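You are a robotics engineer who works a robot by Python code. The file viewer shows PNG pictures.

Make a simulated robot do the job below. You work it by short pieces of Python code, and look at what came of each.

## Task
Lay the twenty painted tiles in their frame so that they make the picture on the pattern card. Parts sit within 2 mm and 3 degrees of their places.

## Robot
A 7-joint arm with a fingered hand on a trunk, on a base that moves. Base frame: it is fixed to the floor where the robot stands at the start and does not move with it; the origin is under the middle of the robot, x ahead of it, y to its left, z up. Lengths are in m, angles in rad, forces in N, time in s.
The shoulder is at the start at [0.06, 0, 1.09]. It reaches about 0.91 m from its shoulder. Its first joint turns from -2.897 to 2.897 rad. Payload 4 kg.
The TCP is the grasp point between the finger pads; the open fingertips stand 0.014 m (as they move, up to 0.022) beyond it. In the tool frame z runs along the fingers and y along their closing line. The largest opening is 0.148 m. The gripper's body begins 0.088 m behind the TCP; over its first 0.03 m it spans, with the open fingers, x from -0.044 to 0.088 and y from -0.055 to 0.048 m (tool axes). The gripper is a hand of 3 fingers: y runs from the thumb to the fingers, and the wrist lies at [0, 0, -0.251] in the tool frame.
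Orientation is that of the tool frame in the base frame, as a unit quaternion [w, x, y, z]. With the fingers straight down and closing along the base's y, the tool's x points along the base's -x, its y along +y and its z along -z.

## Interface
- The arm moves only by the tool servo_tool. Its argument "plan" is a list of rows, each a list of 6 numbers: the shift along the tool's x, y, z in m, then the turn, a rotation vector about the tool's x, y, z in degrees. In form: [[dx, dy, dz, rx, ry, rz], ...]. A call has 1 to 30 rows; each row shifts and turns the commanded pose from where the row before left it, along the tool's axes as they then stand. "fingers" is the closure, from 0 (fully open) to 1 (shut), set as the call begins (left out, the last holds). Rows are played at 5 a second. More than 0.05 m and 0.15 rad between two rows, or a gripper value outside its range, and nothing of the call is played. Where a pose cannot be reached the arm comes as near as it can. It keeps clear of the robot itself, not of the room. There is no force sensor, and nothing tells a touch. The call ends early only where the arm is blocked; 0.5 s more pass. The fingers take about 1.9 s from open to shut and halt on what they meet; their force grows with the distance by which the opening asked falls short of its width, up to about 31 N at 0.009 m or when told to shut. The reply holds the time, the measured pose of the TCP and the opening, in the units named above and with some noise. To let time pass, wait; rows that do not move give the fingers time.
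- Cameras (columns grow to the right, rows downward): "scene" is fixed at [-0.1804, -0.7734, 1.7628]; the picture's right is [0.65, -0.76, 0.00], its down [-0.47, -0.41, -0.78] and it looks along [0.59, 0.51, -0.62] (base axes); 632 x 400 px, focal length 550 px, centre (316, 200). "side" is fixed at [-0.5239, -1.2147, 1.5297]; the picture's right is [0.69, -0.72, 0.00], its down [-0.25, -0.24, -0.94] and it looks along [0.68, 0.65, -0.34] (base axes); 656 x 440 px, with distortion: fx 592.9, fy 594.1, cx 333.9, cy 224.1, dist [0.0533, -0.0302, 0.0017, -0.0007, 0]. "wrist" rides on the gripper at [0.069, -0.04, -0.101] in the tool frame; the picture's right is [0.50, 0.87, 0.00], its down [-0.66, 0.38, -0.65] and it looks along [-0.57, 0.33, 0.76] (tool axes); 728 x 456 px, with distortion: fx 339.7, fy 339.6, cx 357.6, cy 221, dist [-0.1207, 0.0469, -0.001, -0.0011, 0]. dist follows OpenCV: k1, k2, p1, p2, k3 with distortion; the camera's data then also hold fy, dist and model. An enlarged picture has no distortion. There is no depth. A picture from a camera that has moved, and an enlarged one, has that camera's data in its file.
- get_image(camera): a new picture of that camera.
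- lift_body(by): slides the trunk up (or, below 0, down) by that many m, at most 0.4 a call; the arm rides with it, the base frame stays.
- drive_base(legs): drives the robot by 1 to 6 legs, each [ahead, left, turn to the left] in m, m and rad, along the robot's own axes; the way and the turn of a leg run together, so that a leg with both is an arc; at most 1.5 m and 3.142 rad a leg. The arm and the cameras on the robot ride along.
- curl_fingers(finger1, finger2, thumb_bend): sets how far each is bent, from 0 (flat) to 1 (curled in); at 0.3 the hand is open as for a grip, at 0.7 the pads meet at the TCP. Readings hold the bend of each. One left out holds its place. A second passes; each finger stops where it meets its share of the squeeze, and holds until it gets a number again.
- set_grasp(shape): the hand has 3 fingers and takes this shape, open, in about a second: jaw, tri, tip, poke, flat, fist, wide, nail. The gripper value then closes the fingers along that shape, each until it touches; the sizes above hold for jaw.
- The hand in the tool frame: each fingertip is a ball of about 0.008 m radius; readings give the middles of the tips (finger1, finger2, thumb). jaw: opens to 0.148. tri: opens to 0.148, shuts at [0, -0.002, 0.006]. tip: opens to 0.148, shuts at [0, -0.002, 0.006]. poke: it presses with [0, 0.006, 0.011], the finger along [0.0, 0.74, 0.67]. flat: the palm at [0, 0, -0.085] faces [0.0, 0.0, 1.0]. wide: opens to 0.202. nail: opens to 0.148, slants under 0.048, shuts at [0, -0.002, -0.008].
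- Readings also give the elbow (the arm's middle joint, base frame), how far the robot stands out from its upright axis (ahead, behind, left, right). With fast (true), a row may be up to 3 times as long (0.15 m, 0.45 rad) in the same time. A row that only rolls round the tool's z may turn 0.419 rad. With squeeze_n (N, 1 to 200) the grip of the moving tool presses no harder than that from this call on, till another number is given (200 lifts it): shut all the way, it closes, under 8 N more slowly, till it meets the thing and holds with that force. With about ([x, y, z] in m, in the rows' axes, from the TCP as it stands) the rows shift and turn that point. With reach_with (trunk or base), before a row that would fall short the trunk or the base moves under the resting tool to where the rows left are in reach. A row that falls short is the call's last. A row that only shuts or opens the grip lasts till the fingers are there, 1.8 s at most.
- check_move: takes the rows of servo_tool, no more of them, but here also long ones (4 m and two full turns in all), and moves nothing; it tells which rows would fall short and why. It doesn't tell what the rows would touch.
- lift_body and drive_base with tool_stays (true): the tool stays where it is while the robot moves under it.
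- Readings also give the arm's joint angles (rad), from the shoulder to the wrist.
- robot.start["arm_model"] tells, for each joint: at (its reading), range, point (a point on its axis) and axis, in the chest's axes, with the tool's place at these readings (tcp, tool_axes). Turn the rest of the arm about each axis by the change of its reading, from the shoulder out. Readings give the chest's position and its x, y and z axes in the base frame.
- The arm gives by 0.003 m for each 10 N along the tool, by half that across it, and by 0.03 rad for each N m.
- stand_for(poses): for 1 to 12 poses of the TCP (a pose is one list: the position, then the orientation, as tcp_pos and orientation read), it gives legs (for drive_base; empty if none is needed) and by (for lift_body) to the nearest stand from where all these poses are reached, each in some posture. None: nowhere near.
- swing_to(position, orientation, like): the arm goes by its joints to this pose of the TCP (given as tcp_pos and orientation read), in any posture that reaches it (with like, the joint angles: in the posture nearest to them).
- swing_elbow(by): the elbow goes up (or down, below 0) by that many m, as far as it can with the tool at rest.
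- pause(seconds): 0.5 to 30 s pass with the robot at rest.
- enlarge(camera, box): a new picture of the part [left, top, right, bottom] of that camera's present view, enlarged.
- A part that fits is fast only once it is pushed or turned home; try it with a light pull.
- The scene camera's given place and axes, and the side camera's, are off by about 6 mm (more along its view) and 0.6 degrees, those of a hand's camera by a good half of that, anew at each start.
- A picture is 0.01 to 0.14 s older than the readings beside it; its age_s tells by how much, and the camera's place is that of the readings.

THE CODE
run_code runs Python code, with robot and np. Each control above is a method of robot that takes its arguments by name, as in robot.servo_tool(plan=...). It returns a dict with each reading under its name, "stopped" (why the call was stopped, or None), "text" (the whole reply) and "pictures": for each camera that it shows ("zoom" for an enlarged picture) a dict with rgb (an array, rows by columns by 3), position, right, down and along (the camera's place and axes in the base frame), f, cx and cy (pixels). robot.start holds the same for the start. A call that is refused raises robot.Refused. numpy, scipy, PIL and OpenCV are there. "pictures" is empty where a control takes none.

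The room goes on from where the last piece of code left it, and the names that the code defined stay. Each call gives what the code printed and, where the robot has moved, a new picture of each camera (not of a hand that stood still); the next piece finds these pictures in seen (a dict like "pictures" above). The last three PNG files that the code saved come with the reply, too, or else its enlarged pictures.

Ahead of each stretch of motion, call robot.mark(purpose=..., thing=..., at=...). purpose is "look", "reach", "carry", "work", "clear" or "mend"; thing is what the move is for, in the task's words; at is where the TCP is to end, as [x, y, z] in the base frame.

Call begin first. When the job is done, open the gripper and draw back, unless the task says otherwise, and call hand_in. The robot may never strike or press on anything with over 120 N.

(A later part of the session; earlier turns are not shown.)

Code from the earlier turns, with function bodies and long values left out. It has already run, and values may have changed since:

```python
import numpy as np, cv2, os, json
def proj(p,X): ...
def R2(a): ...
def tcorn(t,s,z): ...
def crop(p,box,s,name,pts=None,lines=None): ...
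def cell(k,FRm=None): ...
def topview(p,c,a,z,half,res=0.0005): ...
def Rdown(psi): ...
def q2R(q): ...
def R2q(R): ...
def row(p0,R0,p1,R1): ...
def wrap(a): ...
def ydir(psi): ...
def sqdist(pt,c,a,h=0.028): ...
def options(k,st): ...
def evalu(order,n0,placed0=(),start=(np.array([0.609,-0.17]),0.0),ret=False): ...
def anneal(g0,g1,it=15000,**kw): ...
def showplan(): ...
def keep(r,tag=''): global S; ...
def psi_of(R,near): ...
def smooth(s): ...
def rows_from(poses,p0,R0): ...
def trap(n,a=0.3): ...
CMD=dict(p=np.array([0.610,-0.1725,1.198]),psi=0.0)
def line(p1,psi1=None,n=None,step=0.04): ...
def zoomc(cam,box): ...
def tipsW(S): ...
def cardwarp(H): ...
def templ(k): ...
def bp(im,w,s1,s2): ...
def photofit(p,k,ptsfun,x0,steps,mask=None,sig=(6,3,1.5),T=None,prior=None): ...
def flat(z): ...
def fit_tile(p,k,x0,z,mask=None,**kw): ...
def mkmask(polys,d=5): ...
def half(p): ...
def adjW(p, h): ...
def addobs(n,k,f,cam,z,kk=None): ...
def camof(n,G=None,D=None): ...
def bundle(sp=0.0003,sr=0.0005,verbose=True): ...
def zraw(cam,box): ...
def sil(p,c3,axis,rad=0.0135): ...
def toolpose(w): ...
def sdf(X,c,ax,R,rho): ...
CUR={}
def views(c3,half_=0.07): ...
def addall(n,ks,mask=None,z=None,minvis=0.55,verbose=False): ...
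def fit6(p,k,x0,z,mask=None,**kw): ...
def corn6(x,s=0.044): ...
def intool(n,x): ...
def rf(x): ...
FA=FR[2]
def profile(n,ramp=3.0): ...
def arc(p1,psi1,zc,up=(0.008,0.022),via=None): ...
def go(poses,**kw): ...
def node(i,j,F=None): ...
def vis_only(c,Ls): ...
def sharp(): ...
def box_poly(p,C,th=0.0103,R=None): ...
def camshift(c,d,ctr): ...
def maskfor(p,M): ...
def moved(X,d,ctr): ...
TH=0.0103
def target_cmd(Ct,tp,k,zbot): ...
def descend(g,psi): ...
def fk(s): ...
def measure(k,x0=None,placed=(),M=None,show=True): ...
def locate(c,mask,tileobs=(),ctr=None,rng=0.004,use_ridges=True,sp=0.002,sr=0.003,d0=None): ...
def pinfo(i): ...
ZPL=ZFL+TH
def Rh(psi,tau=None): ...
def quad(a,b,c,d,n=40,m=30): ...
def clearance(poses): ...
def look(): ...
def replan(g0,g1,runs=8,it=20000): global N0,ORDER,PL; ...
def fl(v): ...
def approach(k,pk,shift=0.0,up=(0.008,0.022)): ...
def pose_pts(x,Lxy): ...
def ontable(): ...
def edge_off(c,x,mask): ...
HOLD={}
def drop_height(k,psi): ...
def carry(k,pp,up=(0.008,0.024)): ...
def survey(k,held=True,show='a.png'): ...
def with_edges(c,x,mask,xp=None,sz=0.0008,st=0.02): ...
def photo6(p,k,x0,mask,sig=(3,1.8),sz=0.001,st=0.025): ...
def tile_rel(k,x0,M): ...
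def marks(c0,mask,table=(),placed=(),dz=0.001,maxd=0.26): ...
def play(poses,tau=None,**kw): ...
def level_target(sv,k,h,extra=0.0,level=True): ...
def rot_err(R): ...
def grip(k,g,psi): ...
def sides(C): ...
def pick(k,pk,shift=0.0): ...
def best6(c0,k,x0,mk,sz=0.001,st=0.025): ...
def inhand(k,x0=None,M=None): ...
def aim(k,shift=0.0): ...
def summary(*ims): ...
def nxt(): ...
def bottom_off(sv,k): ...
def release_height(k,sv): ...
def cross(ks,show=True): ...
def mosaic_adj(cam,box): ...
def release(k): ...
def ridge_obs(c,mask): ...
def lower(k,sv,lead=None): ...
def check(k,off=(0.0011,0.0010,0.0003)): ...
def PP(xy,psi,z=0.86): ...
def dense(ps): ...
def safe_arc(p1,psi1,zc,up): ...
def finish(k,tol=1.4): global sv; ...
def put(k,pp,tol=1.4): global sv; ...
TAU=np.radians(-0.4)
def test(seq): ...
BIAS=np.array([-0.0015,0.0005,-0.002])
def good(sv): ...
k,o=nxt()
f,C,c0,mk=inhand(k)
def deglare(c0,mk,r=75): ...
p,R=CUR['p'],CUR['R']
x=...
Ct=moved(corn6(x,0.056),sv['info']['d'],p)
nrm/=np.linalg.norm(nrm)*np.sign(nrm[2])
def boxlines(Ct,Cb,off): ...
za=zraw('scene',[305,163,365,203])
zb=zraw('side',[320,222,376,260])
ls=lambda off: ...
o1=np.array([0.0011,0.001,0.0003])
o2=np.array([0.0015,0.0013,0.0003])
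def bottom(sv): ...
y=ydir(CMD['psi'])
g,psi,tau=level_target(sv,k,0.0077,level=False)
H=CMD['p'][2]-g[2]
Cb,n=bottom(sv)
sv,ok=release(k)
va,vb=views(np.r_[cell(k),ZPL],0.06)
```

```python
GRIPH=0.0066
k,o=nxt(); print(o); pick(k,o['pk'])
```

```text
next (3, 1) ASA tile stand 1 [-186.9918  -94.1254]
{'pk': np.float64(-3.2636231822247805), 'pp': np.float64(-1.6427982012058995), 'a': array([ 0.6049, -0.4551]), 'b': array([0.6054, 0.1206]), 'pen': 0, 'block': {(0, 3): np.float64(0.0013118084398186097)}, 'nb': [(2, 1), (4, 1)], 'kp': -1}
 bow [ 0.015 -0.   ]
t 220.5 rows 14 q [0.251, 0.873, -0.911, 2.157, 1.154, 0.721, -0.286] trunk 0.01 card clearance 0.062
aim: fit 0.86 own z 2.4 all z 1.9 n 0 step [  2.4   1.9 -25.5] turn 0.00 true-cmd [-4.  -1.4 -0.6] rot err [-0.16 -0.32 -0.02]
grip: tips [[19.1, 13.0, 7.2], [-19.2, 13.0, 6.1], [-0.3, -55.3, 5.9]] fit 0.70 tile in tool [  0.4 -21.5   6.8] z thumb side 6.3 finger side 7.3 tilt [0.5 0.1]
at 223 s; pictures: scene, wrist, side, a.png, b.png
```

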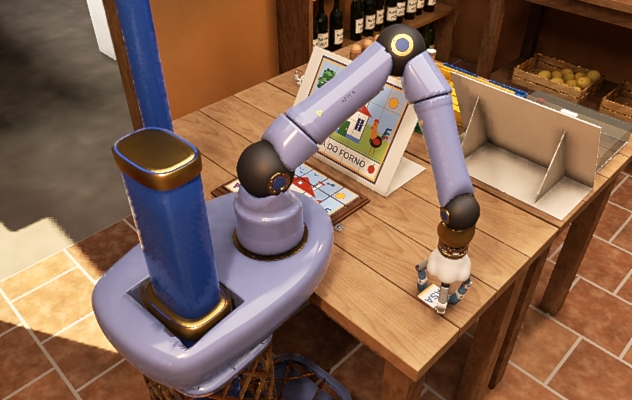

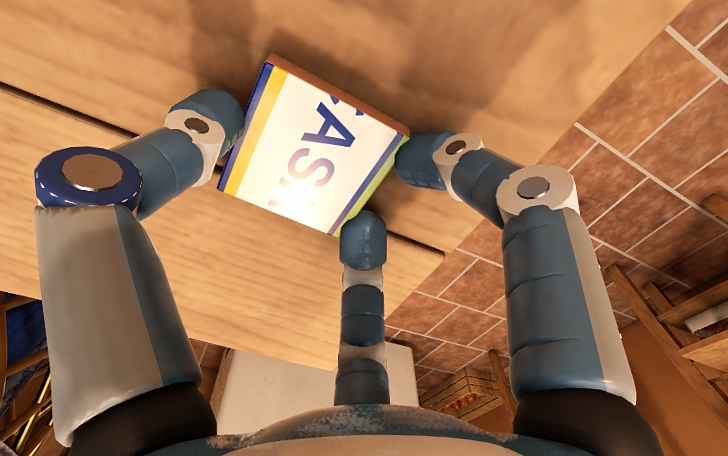

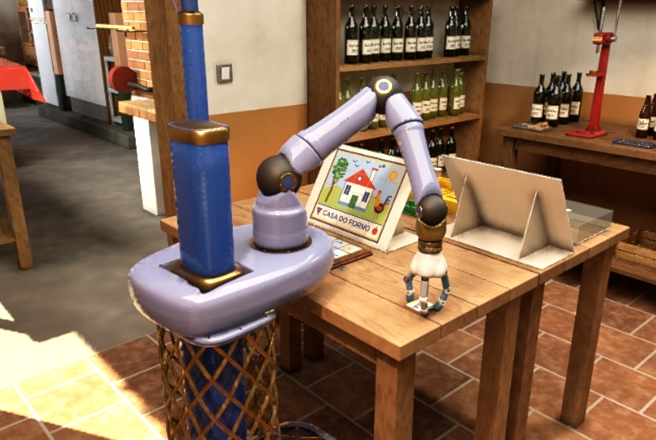

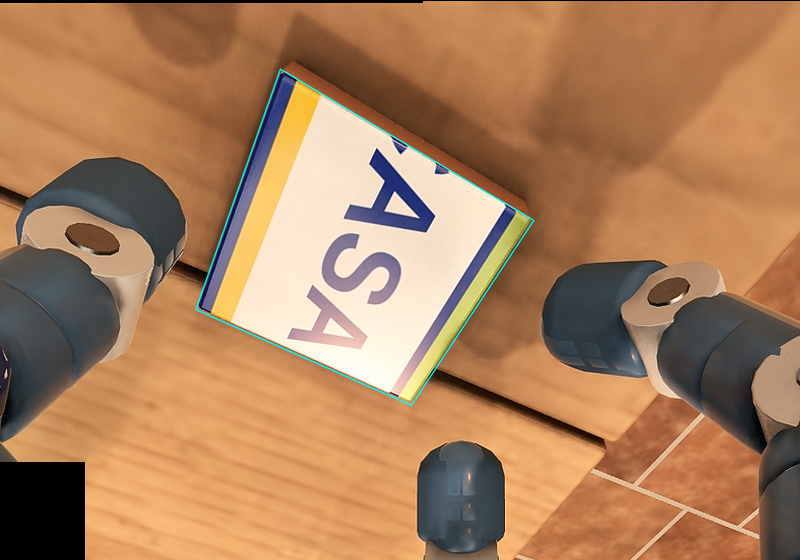

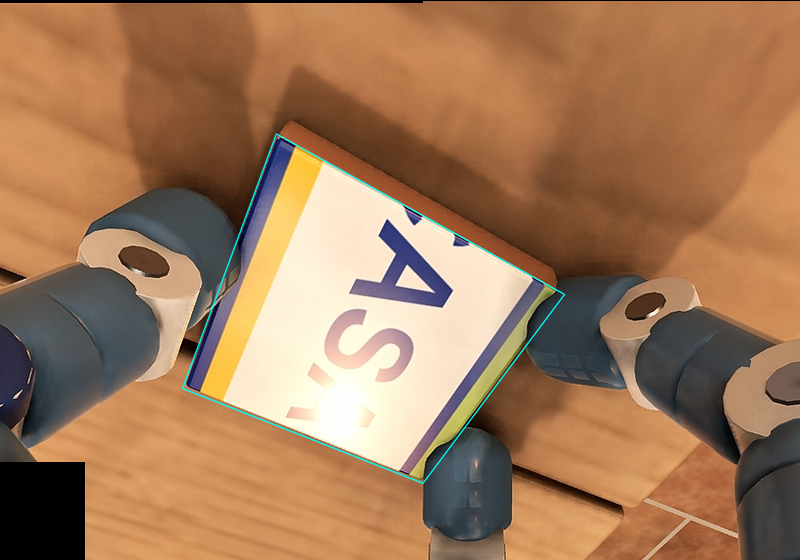

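```python
pp=o['pp']; rel=HOLD['x'][2]-psi_of(CUR['R'],CMD['psi']); psi=pp+wrap(FA-rel-pp)
g=np.r_[cell(k),ZPL+0.0185]-Rh(psi)@HOLD['c']-BIAS
P=safe_arc(g,psi,0.882,(0.008,0.024))
for p_,a_ in P: print(p_.round(3),round(np.degrees(a_)), round(np.hypot(p_[0]-0.405,p_[1]+0.138),3))
rows=rows_from([(p_,Rh(a_,TAU)) for p_,a_ in P],CMD['p'],Rh(CMD['psi'],CMD['tau']))
print(robot.check_move(plan=rows)['text'])
```

```text
 bow [ 0.105 -0.   ]
[ 0.609 -0.454  0.844] -187 0.376
[ 0.609 -0.454  0.86 ] -187 0.376
[ 0.616 -0.444  0.871] -185 0.372
[ 0.633 -0.418  0.879] -181 0.361
[ 0.655 -0.38   0.882] -174 0.348
[ 0.674 -0.34   0.882] -167 0.337
[ 0.69  -0.298  0.882] -161 0.327
[ 0.702 -0.255  0.882] -154 0.319
[ 0.709 -0.211  0.882] -147 0.313
[ 0.711 -0.166  0.882] -141 0.308
[ 0.708 -0.121  0.882] -134 0.304
[ 0.7   -0.077  0.882] -127 0.301
[ 0.688 -0.034  0.882] -120 0.301
[0.671 0.007 0.882] -114 0.303
[0.651 0.047 0.879] -107 0.308
[0.629 0.084 0.874] -101 0.315
[0.611 0.111 0.868] -96 0.323
[0.604 0.12  0.865] -94 0.326
every row is in reach
fingertips at the last pose, as now bent (base frame): [[0.616, 0.135, 0.859], [0.614, 0.097, 0.859], [0.547, 0.121, 0.859]]
at 223 s; pictures: scene, wrist, side
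```

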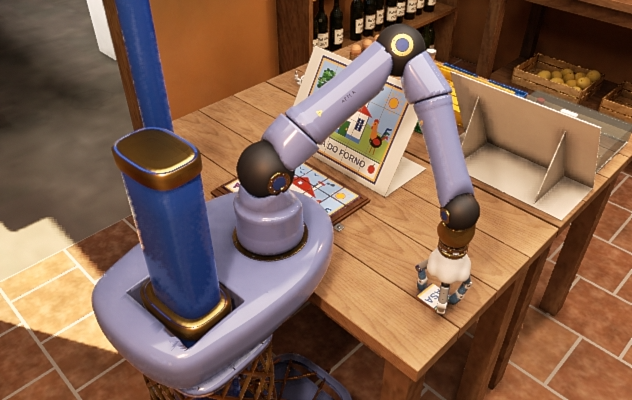

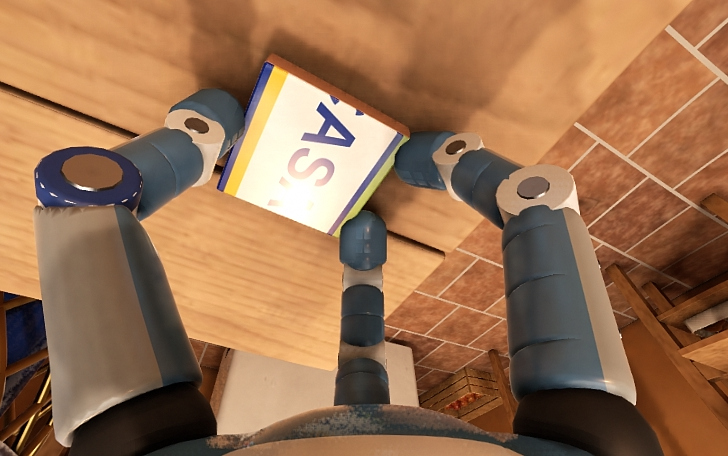

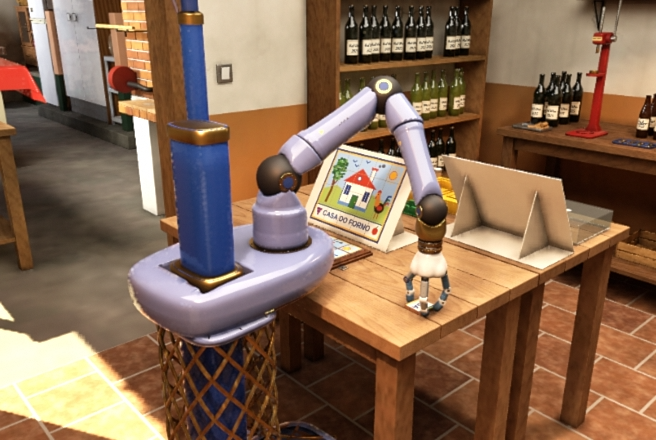

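```python
carry(k,o['pp']); sv=survey(k); print(' ',sides(sv['C']), good(sv),S['fingertips'])
```

```text
bow [ 0.105 -0.   ]
t 226.8 rows 18 q [-1.442, 0.602, -0.567, 2.353, 0.864, 0.396, 0.202] trunk 0.01 card clearance 0.097
 off [-3.   -3.57] yaw 0.13 h [18.4 17.5 18.6 19.4] fit 0.94 intool [  0.2 -21.3   7.7] true-cmd [-4.9 -2.5 -1. ] | ridges 3 tiles 11 med 0.00 score 0.70 sd [0.1 0.1 0.2]
  z thumb side 7.0 finger side 8.4 True [[0.0187, 0.0124, 0.0073], [-0.019, 0.012, 0.0069], [-0.0003, -0.0553, 0.0059]]
at 227 s; pictures: scene, wrist, side, a.png
```

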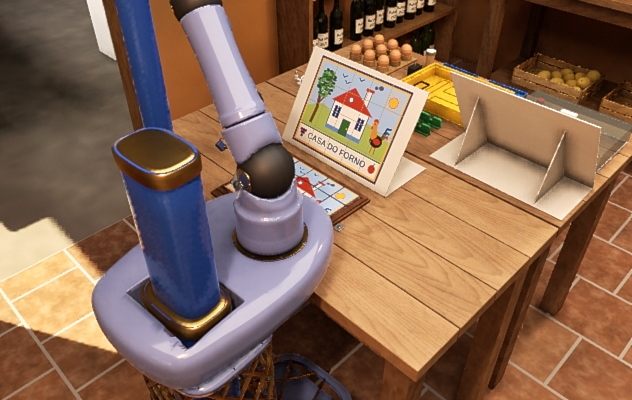

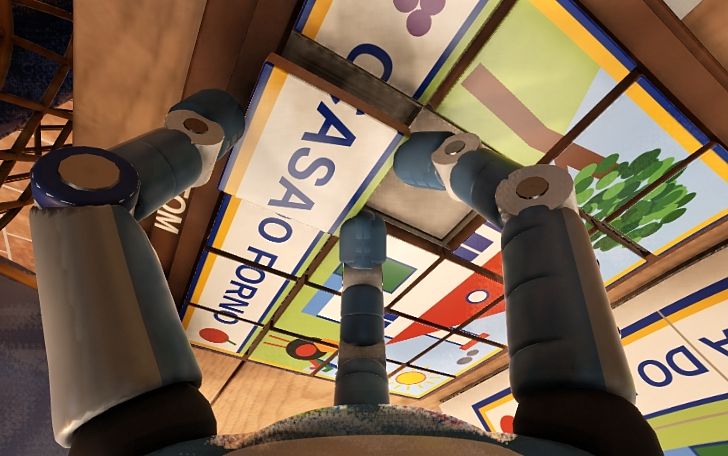

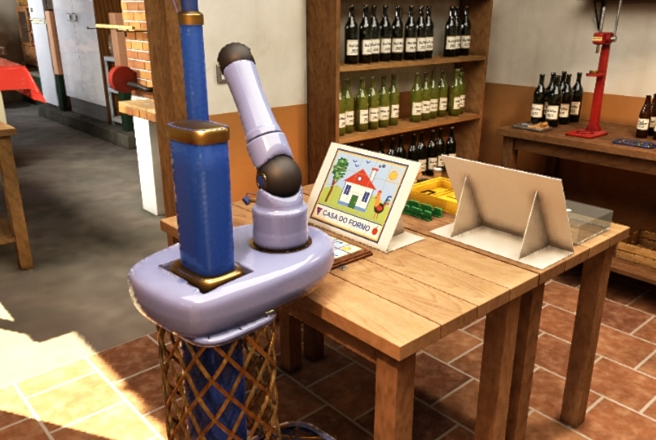

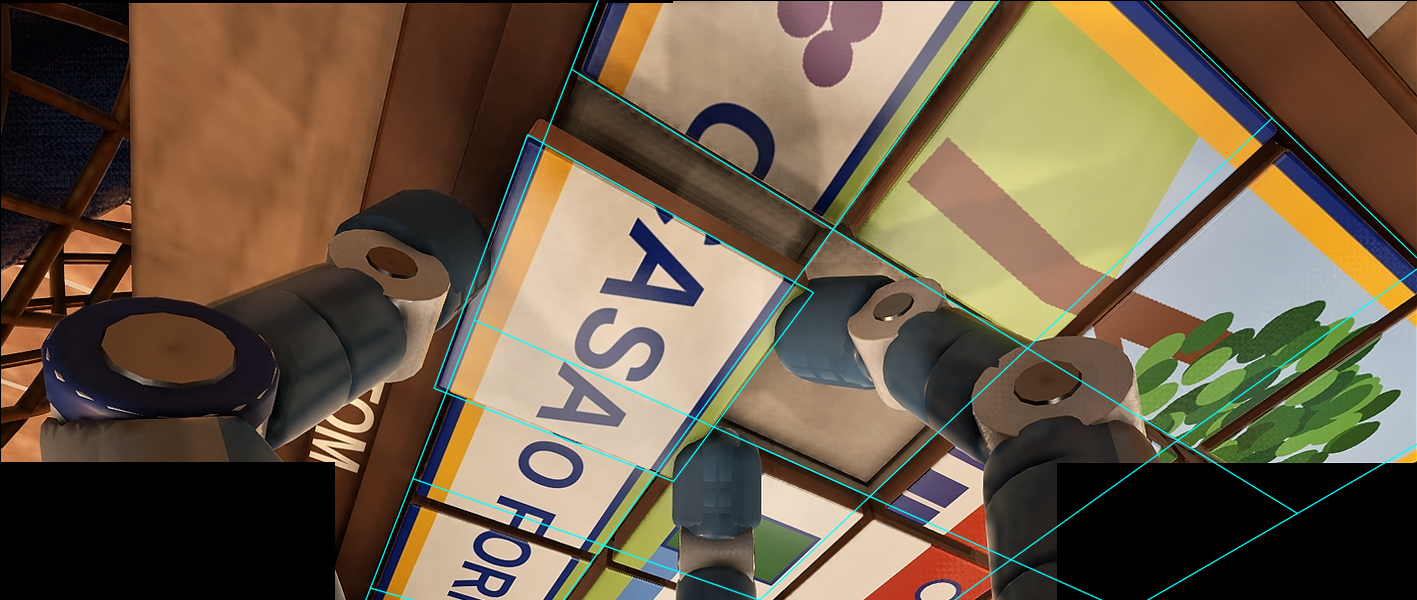

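```python
finish(k)
```

```text
beside ['ridge', 'rim'] release at 3.2 mm
 off [2.87 0.13] yaw 0.07 h [3.9 3.7 4.4 4.6] fit 0.94 intool [  0.  -21.4   7.4] true-cmd [-2.4 -2.5 -0.3] | ridges 0 tiles 7 med 0.00 score 0.00 sd [0.1 0.1 0.2]
 lead 0.4 worst corner 2.5 mm
HOLDING, not released
at 228 s; pictures: scene, wrist, side, b.png
```

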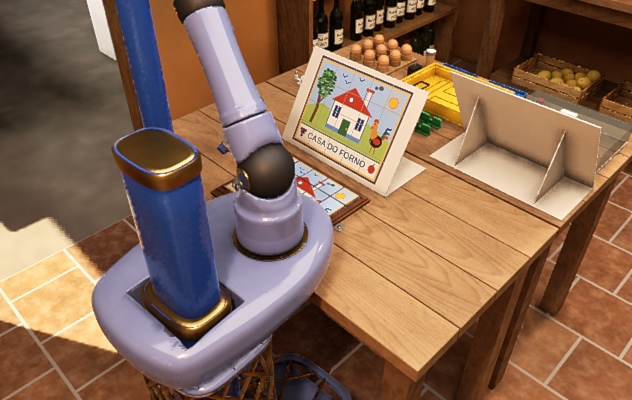

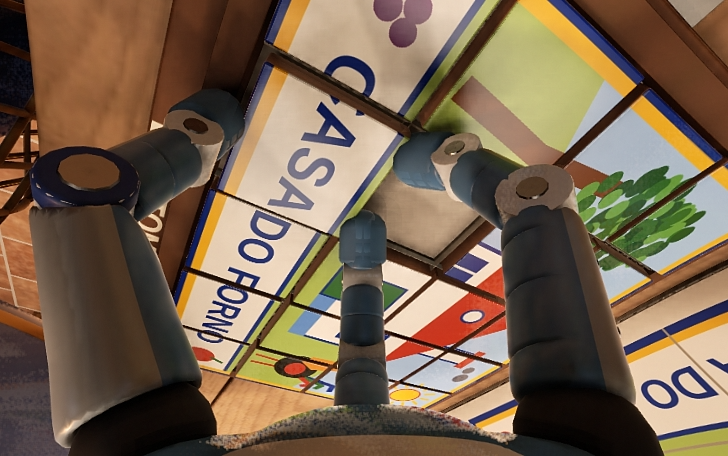

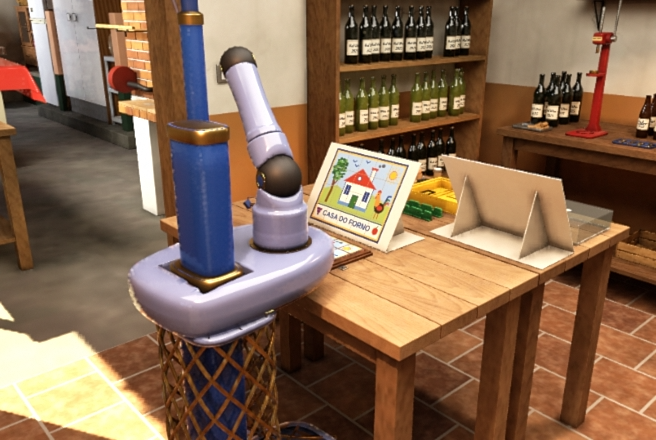

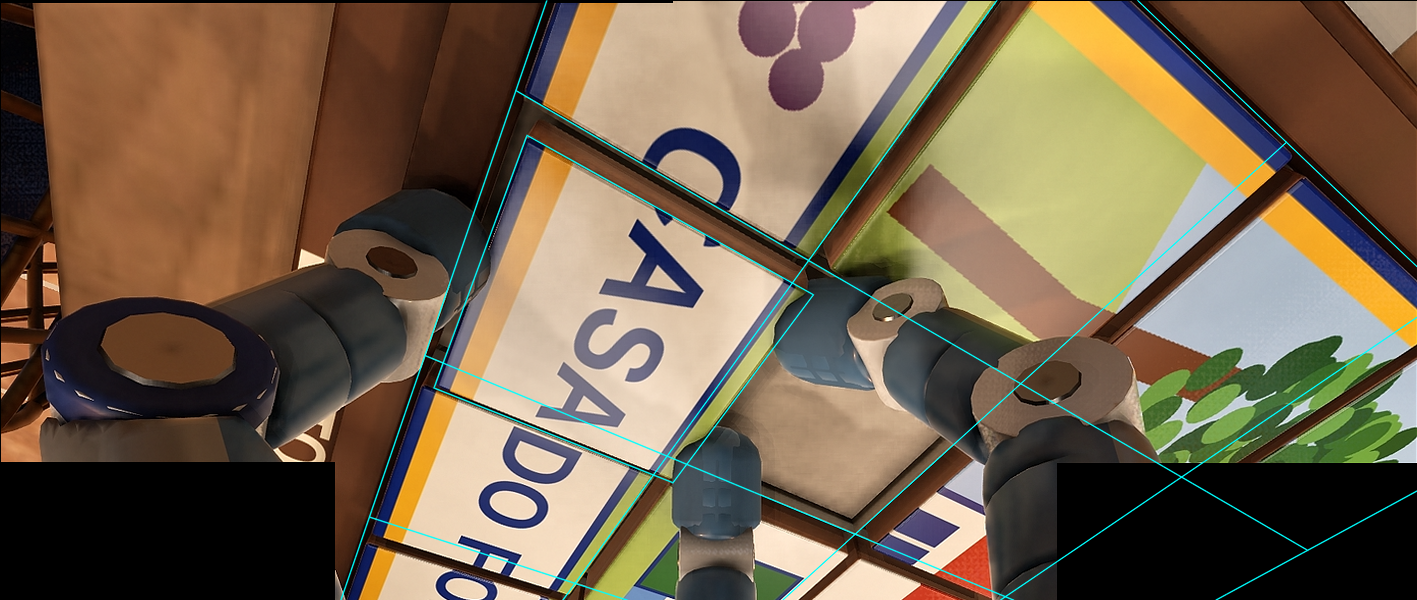

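```python
print(S['tcp_pos'],S['fingertips'],S['joint angles'],S['chest position'])
look(); print('meas-cmd',(CUR['p']-CMD['p'])*1000, rot_err(CUR['R']), sv['info']['d'])
sv=survey(k,show='b.png'); print(sides(sv['C']),sv['info']['d'])
```

```text
[0.6061, 0.1204, 0.8517] [[0.0182, 0.012, 0.007], [-0.019, 0.012, 0.0069], [-0.0003, -0.0553, 0.0059]] [-1.384, 0.646, -0.511, 2.325, 0.904, 0.368, 0.161] [0.3454, -0.1379, 1.1446]
meas-cmd [-1.295  -2.4199  1.2566] [-0.36 -0.13  0.2 ] [-0.0011 -0.0001 -0.0016 -0.0002 -0.0009 -0.0005]
 off [2.86 0.16] yaw 0.07 h [4.  3.7 4.4 4.7] fit 0.95 intool [  0.1 -21.4   7.4] true-cmd [-2.4 -2.5 -0.3] | ridges 0 tiles 7 med 0.00 score 0.00 sd [0.1 0.1 0.2]
z thumb side 6.9 finger side 7.8 [-0.0011 -0.0001 -0.0016 -0.0002 -0.001  -0.0005]
at 228 s; pictures: b.png
```

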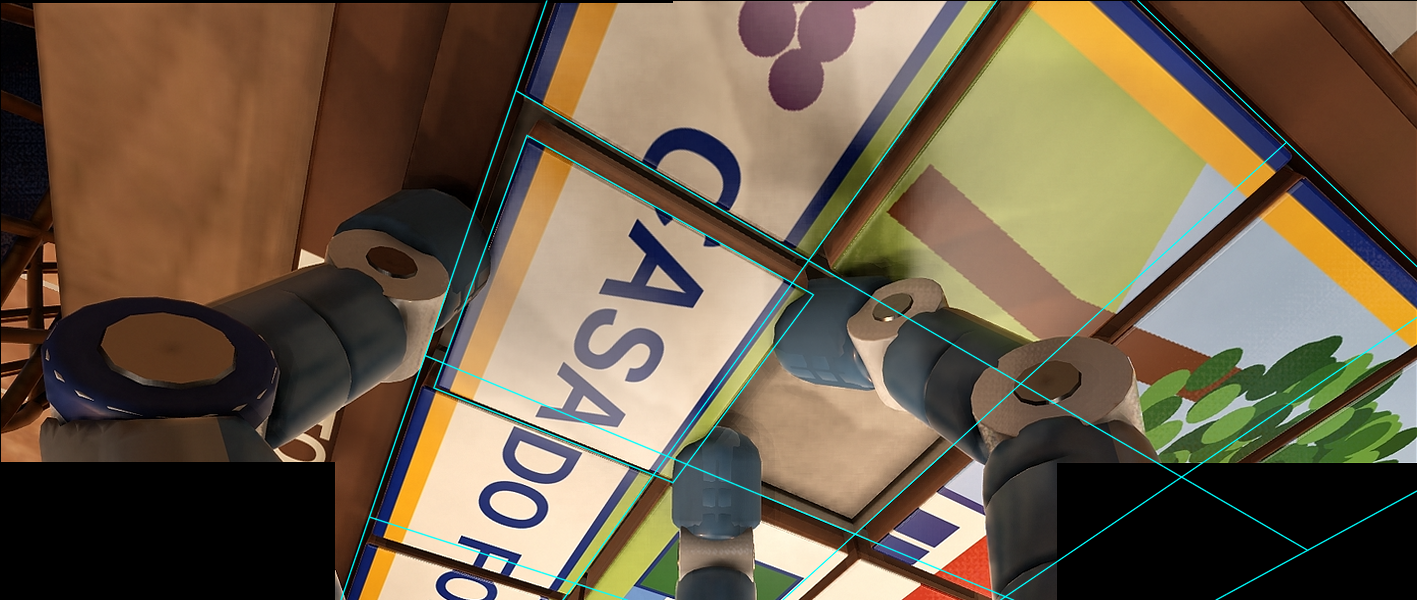

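```python
d=R2(FA)@np.array([-0.0023,-0.0001]); g=CMD['p']+np.r_[d,-0.0003]
play([(CMD['p']+np.r_[d*0.5,0.0008],CMD['psi']),(g+[0,0,0.0008],CMD['psi']),(g,CMD['psi'])],tau=CMD['tau'])
sv=survey(k,show='b.png'); print(sides(sv['C']),bottom_off(sv,k),S['fingertips'])
```

```text
off [1.05 0.23] yaw 0.10 h [3.8 3.2 4.3 4.9] fit 0.94 intool [  0.1 -21.4   7.5] true-cmd [-1.9 -2.4 -0.1] | ridges 0 tiles 7 med 0.00 score 0.00 sd [0.1 0.1 0.2]
z thumb side 7.0 finger side 8.1 0.6325365095360244 [[0.0182, 0.012, 0.007], [-0.019, 0.012, 0.0069], [-0.0003, -0.0553, 0.0059]]
at 229 s; pictures: scene, wrist, side, b.png
```

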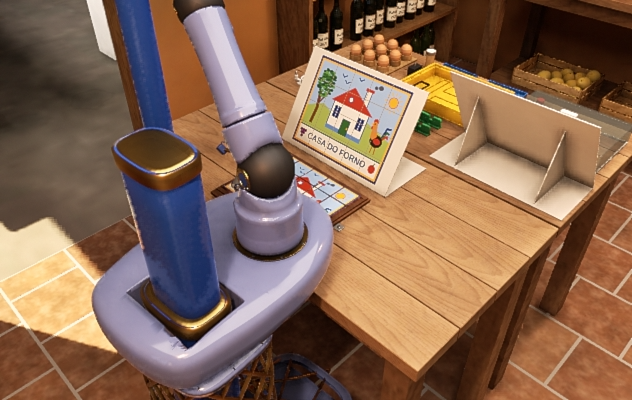

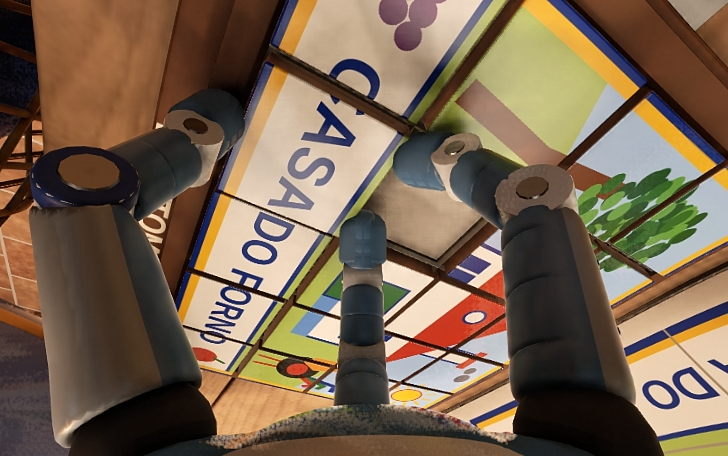

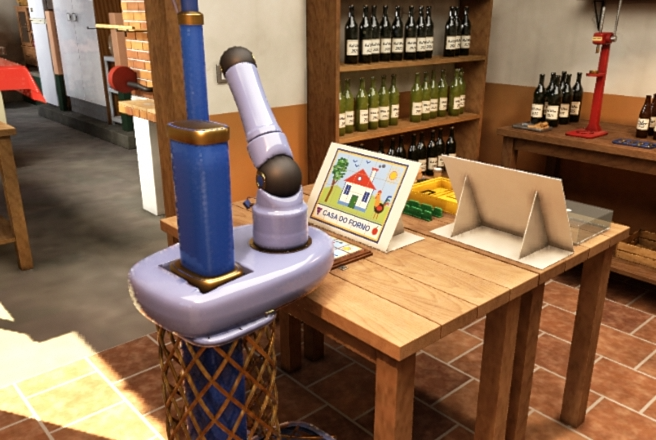

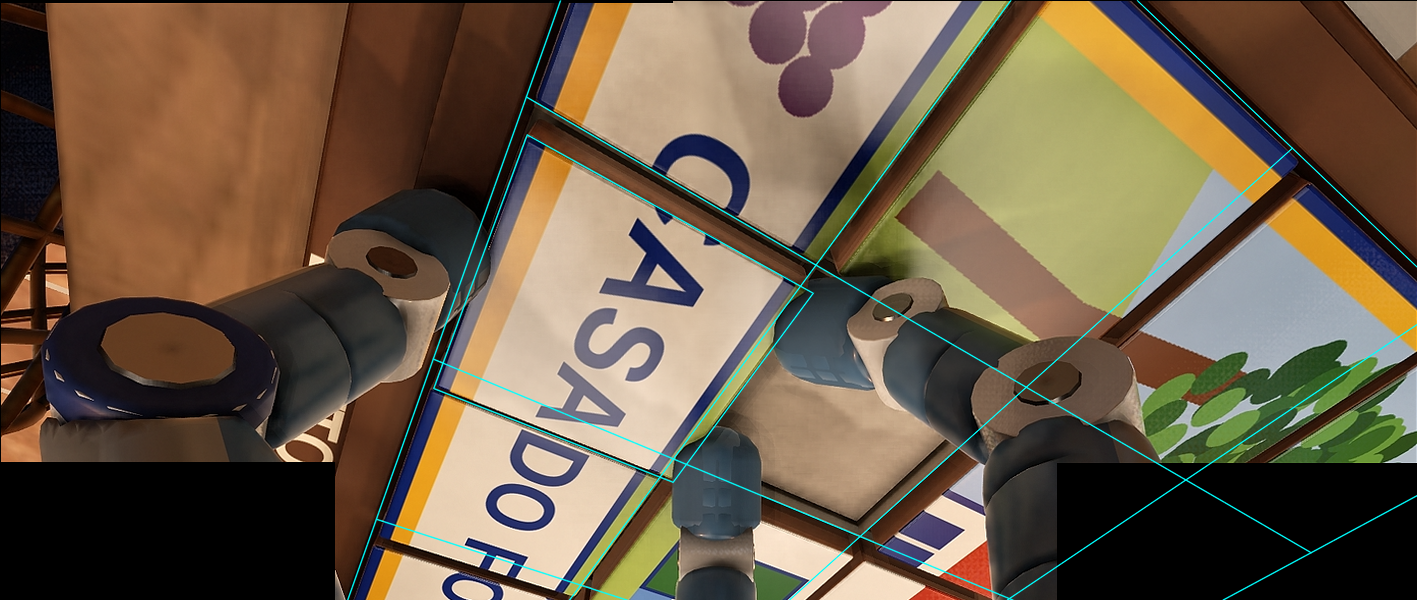

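```python
sv,ok=release(k)
```

```text
release 229.7 [0.6, 0.6, 0.41] [[22.4, 14.1, 6.2], [-23.5, 13.6, 6.0], [0.3, -65.6, 6.1]]
 off [ 0.62 -0.82] yaw 0.47 h [-0.9 -0.7  0.1  0. ] fit 0.95 intool [ -1.1 -21.8  11.7] true-cmd [-1.9 -2.2 -0.3] | ridges 0 tiles 7 med 0.00 score 0.00 sd [0.1 0.1 0.2]
SEATED
at 230 s; pictures: scene, wrist, side, c.png
```

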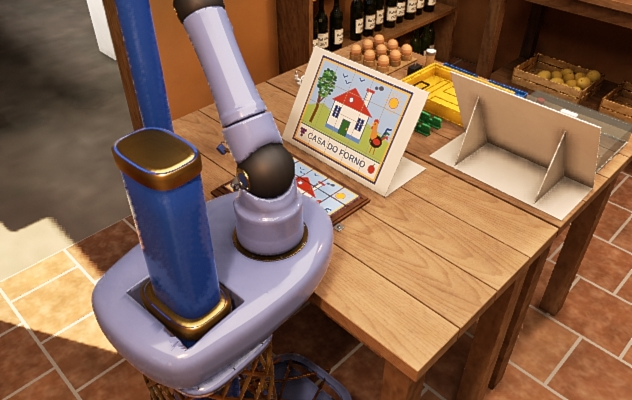

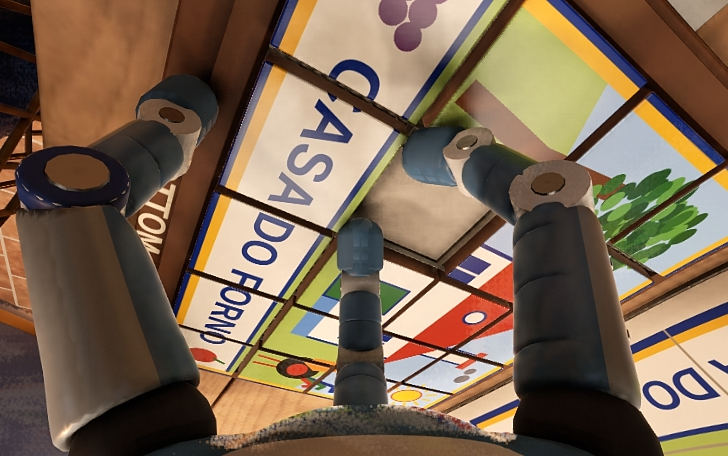

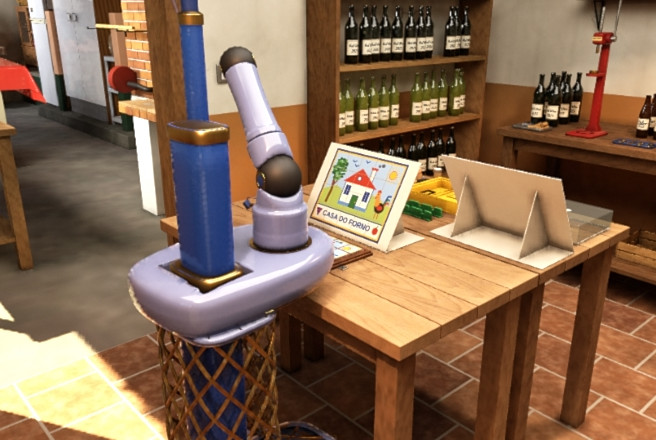

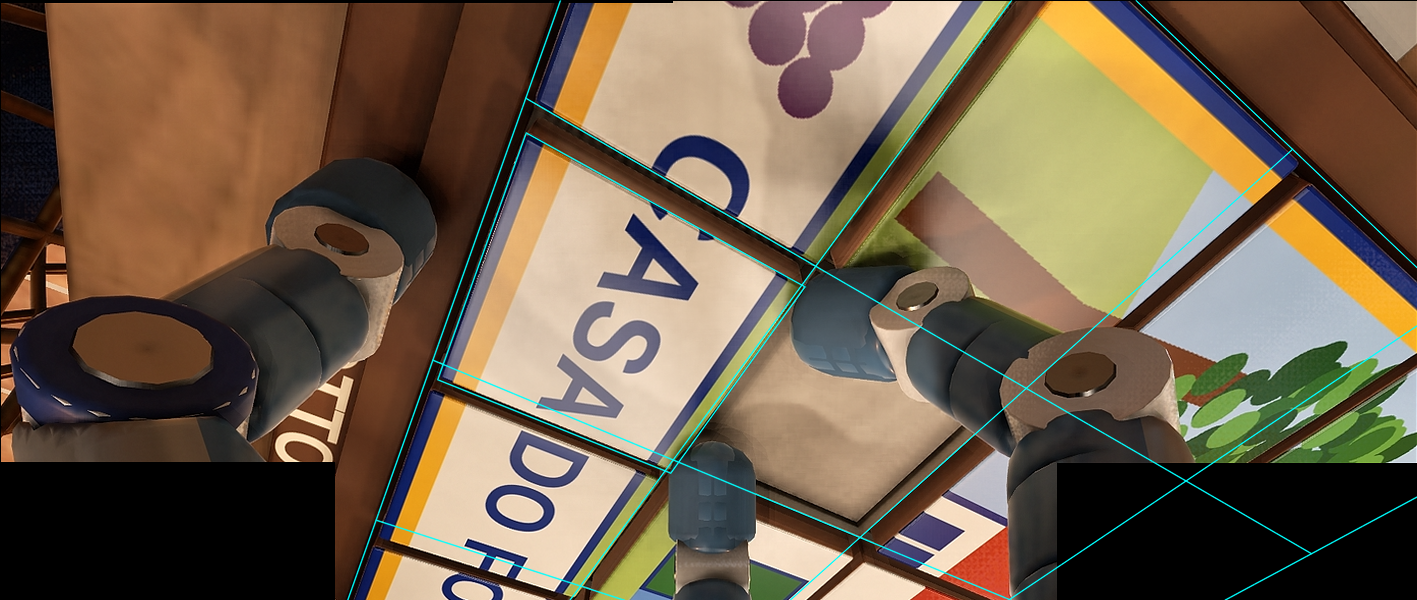

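```python
GRIPH=0.0064
k,o=nxt(); print(o); pick(k,o['pk'])
```

```text
next (2, 1) left house-foot tile stand 1 [-101.4738   85.8746]
{'pk': np.float64(-1.771051474973699), 'pp': np.float64(1.4987944523838936), 'a': array([0.6126, 0.4082]), 'b': array([0.6164, 0.1198]), 'pen': 0, 'block': {}, 'nb': [(1, 1), (3, 1)], 'kp': 1}
t 232.4 rows 11 q [-1.581, 1.14, -0.682, 1.237, 0.73, 1.011, 1.0] trunk 0.01 card clearance 0.217
aim: fit 0.95 own z 1.7 all z 1.4 n 0 step [  0.7   1.7 -25.2] turn -0.07 true-cmd [-2.2 -1.4 -1.2] rot err [-0.15 -0.16  0.15]
grip: tips [[19.5, 12.0, 7.5], [-19.3, 12.4, 6.5], [0.1, -56.3, 4.5]] fit 0.94 tile in tool [ -1.1 -21.8   6.1] z thumb side 5.1 finger side 7.1 tilt [-0.8  1.6]
at 234 s; pictures: scene, wrist, side, a.png, b.png
```

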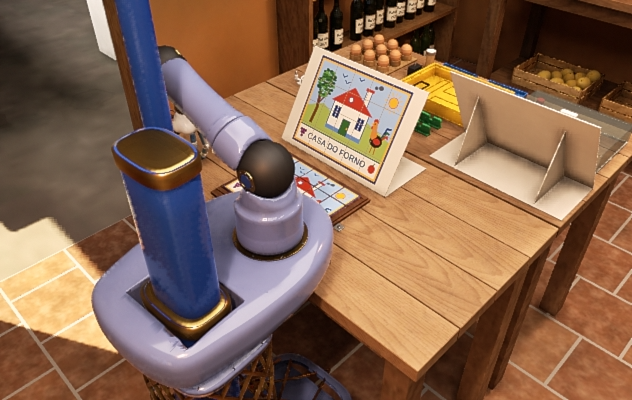

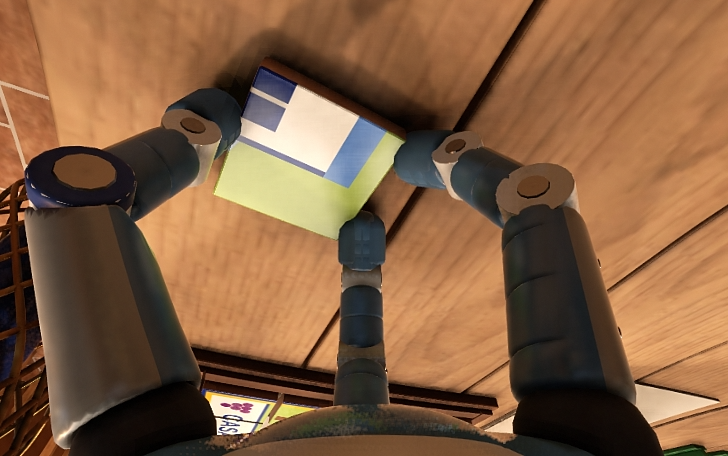

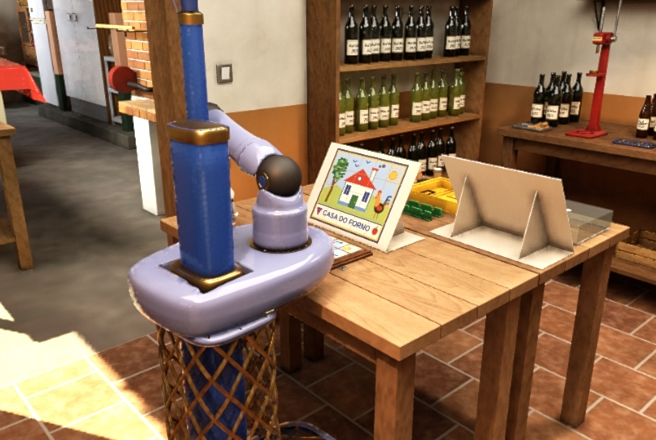

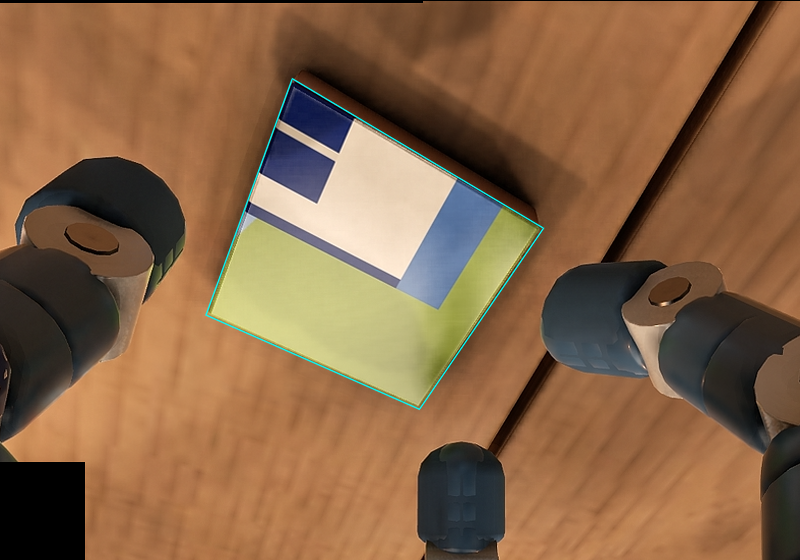

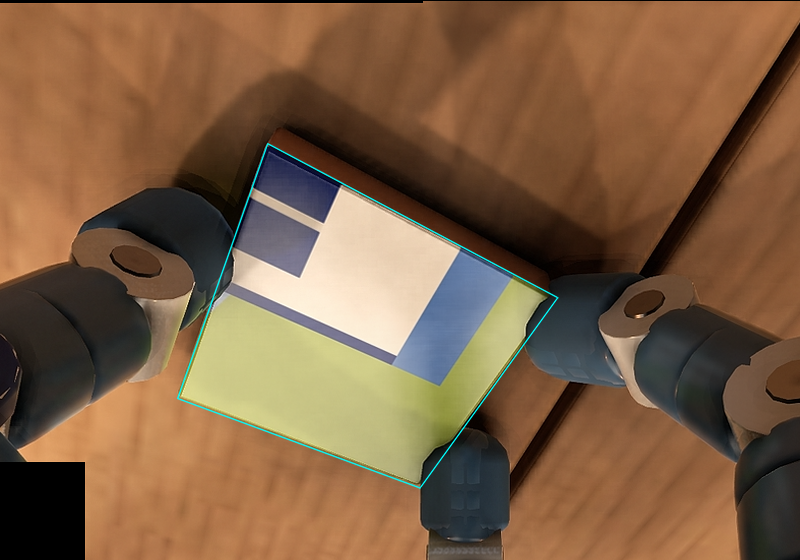

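```python
pp=o['pp']; rel=HOLD['x'][2]-psi_of(CUR['R'],CMD['psi']); psi=pp+wrap(FA-rel-pp)
g=np.r_[cell(k),ZPL+0.0185]-Rh(psi)@HOLD['c']-BIAS
P=safe_arc(g,psi,0.882,(0.008,0.024)); print(len(P))
for p_,a_ in P[::3]+[P[-1]]: print(p_.round(3),round(np.degrees(a_)), round(np.hypot(p_[0]-0.405,p_[1]+0.138),3))
Q=P[:2]+P[3:-1:2]+[P[-1]]
for extra in (0,5,12,25):
    rows=rows_from([(p_,Rh(a_,TAU)) for p_,a_ in Q+[(g-[0,0,0.01],psi+np.radians(extra))]],CMD['p'],Rh(CMD['psi'],CMD['tau']))
    print(extra,robot.check_move(plan=rows)['text'])
print(S["joints allow a turn about the tool's z of"])
```

```text
27
[0.615 0.409 0.844] -102 0.586
[0.615 0.397 0.879] -94 0.575
[0.616 0.359 0.882] -69 0.54
[0.616 0.321 0.882] -45 0.505
[0.617 0.283 0.882] -20 0.471
[0.618 0.245 0.882] 4 0.438
[0.619 0.207 0.882] 29 0.405
[0.619 0.168 0.882] 53 0.374
[0.62  0.131 0.873] 77 0.344
[0.62  0.118 0.864] 85 0.335
0 every row is in reach
fingertips at the last pose, as now bent (base frame): [[0.605, 0.097, 0.848], [0.608, 0.135, 0.849], [0.675, 0.111, 0.85]]
5 every row is in reach
fingertips at the last pose, as now bent (base frame): [[0.607, 0.096, 0.848], [0.607, 0.134, 0.849], [0.675, 0.116, 0.85]]
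12 every row is in reach
fingertips at the last pose, as now bent (base frame): [[0.609, 0.095, 0.848], [0.604, 0.133, 0.849], [0.674, 0.122, 0.85]]
25 every row is in reach
fingertips at the last pose, as now bent (base frame): [[0.614, 0.093, 0.848], [0.601, 0.129, 0.849], [0.671, 0.135, 0.85]]
Traceback (most recent call last):
  File "code107", line 9, in <module>
    print(S["joints allow a turn about the tool's z of"])
          ~^^^^^^^^^^^^^^^^^^^^^^^^^^^^^^^^^^^^^^^^^^^^^
KeyError: "joints allow a turn about the tool's z of"
at 234 s; pictures: scene, wrist, side
```

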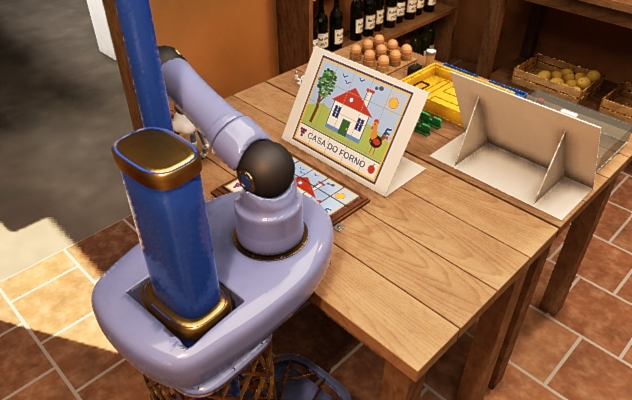

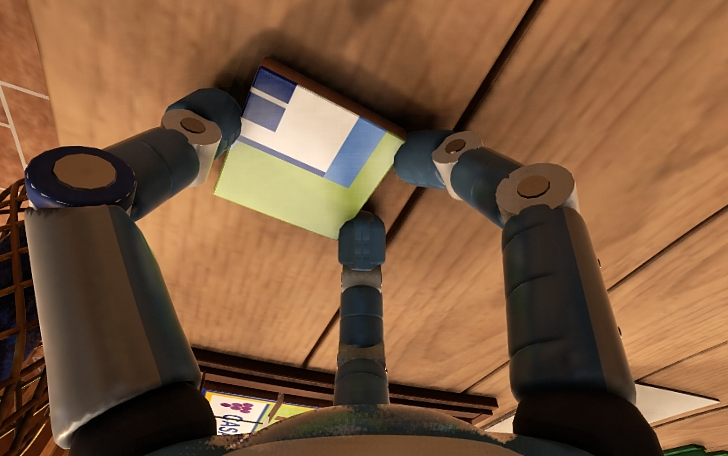

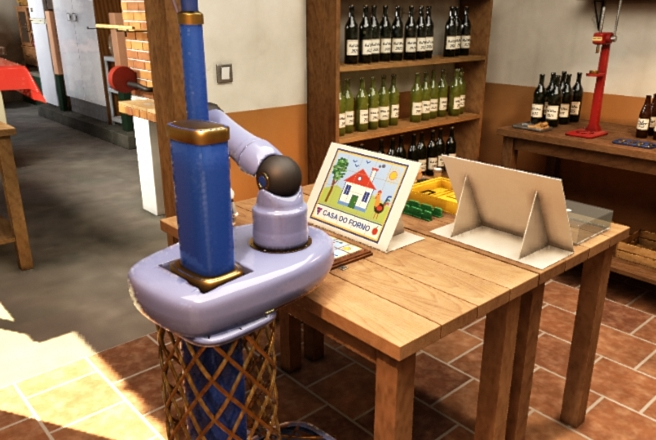

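```python
carry(k,o['pp']); sv=survey(k); print(' ',sides(sv['C']), good(sv),S['fingertips'],S['elbow'],(CUR['p']-CMD['p'])*1000,sv['info']['d'])
```

```text
t 240.3 rows 27 q [-0.817, 0.536, 0.059, 2.313, -0.093, 0.297, -2.108] trunk 0.01 card clearance 0.156
 off [ 0.14 -0.19] yaw -0.09 h [21.  21.9 19.6 18.7] fit 0.95 intool [ -0.5 -22.4   5.7] true-cmd [-1.9  0.9 -0.7] | ridges 0 tiles 4 med 0.00 score 0.00 sd [0.2 0.2 0.3]
  z thumb side 5.1 finger side 6.2 True [[0.0195, 0.012, 0.0075], [-0.0193, 0.0124, 0.0065], [0.0002, -0.0549, 0.0062]] [0.5441, 0.01, 1.4206] [-2.259  -1.0077  1.4758] [ 0.0003  0.0019 -0.0021  0.0014 -0.0007 -0.0009]
at 240 s; pictures: scene, wrist, side, a.png
```

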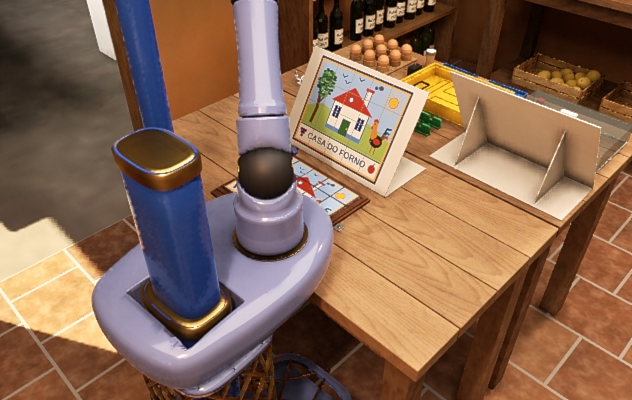

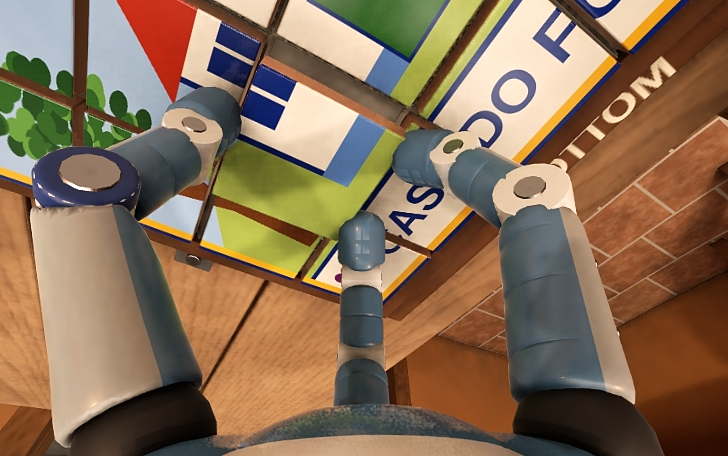

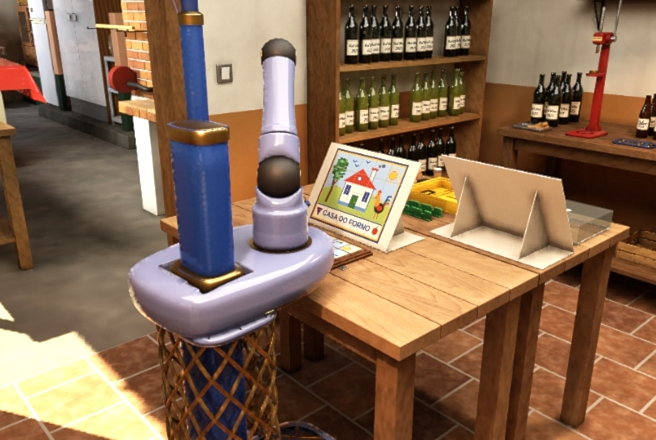

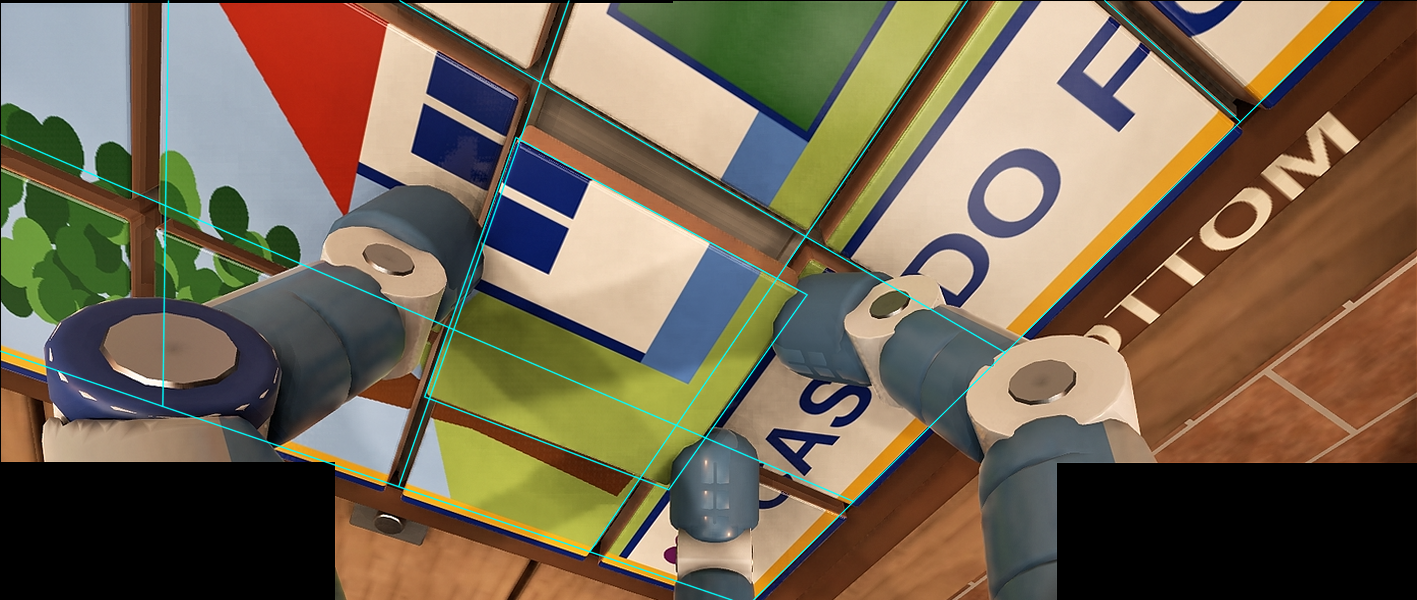

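```python
sv,h=lower(k,sv); print(good(sv),bottom_off(sv,k),S['fingertips'],sides(sv['C']),sv['info']['d'])
Cb,n=bottom(sv); print(((Cb[:,:2]-cell(k))@R2(FA)*1000).round(1).tolist())
```

```text
beside ['tile', 'tile'] release at 12.3 mm
 off [-1.97 -0.02] yaw -0.39 h [12.4 13.5 11.5 10.4] fit 0.95 intool [ -0.6 -22.4   5.8] true-cmd [-2.9  1.2 -0.8] | ridges 0 tiles 4 med 0.00 score 0.00 sd [0.2 0.2 0.3]
 lead 0.9 worst corner 1.0 mm
True 1.0272655372788575 [[0.0195, 0.012, 0.0075], [-0.0193, 0.0124, 0.0065], [0.0002, -0.0549, 0.0062]] z thumb side 5.2 finger side 6.5 [-0.0001  0.0018 -0.0021  0.0014 -0.0007 -0.0001]
[[-29.6, 28.5], [26.4, 28.1], [26.1, -27.8], [-29.9, -27.5]]
at 241 s; pictures: scene, wrist, side, b.png
```

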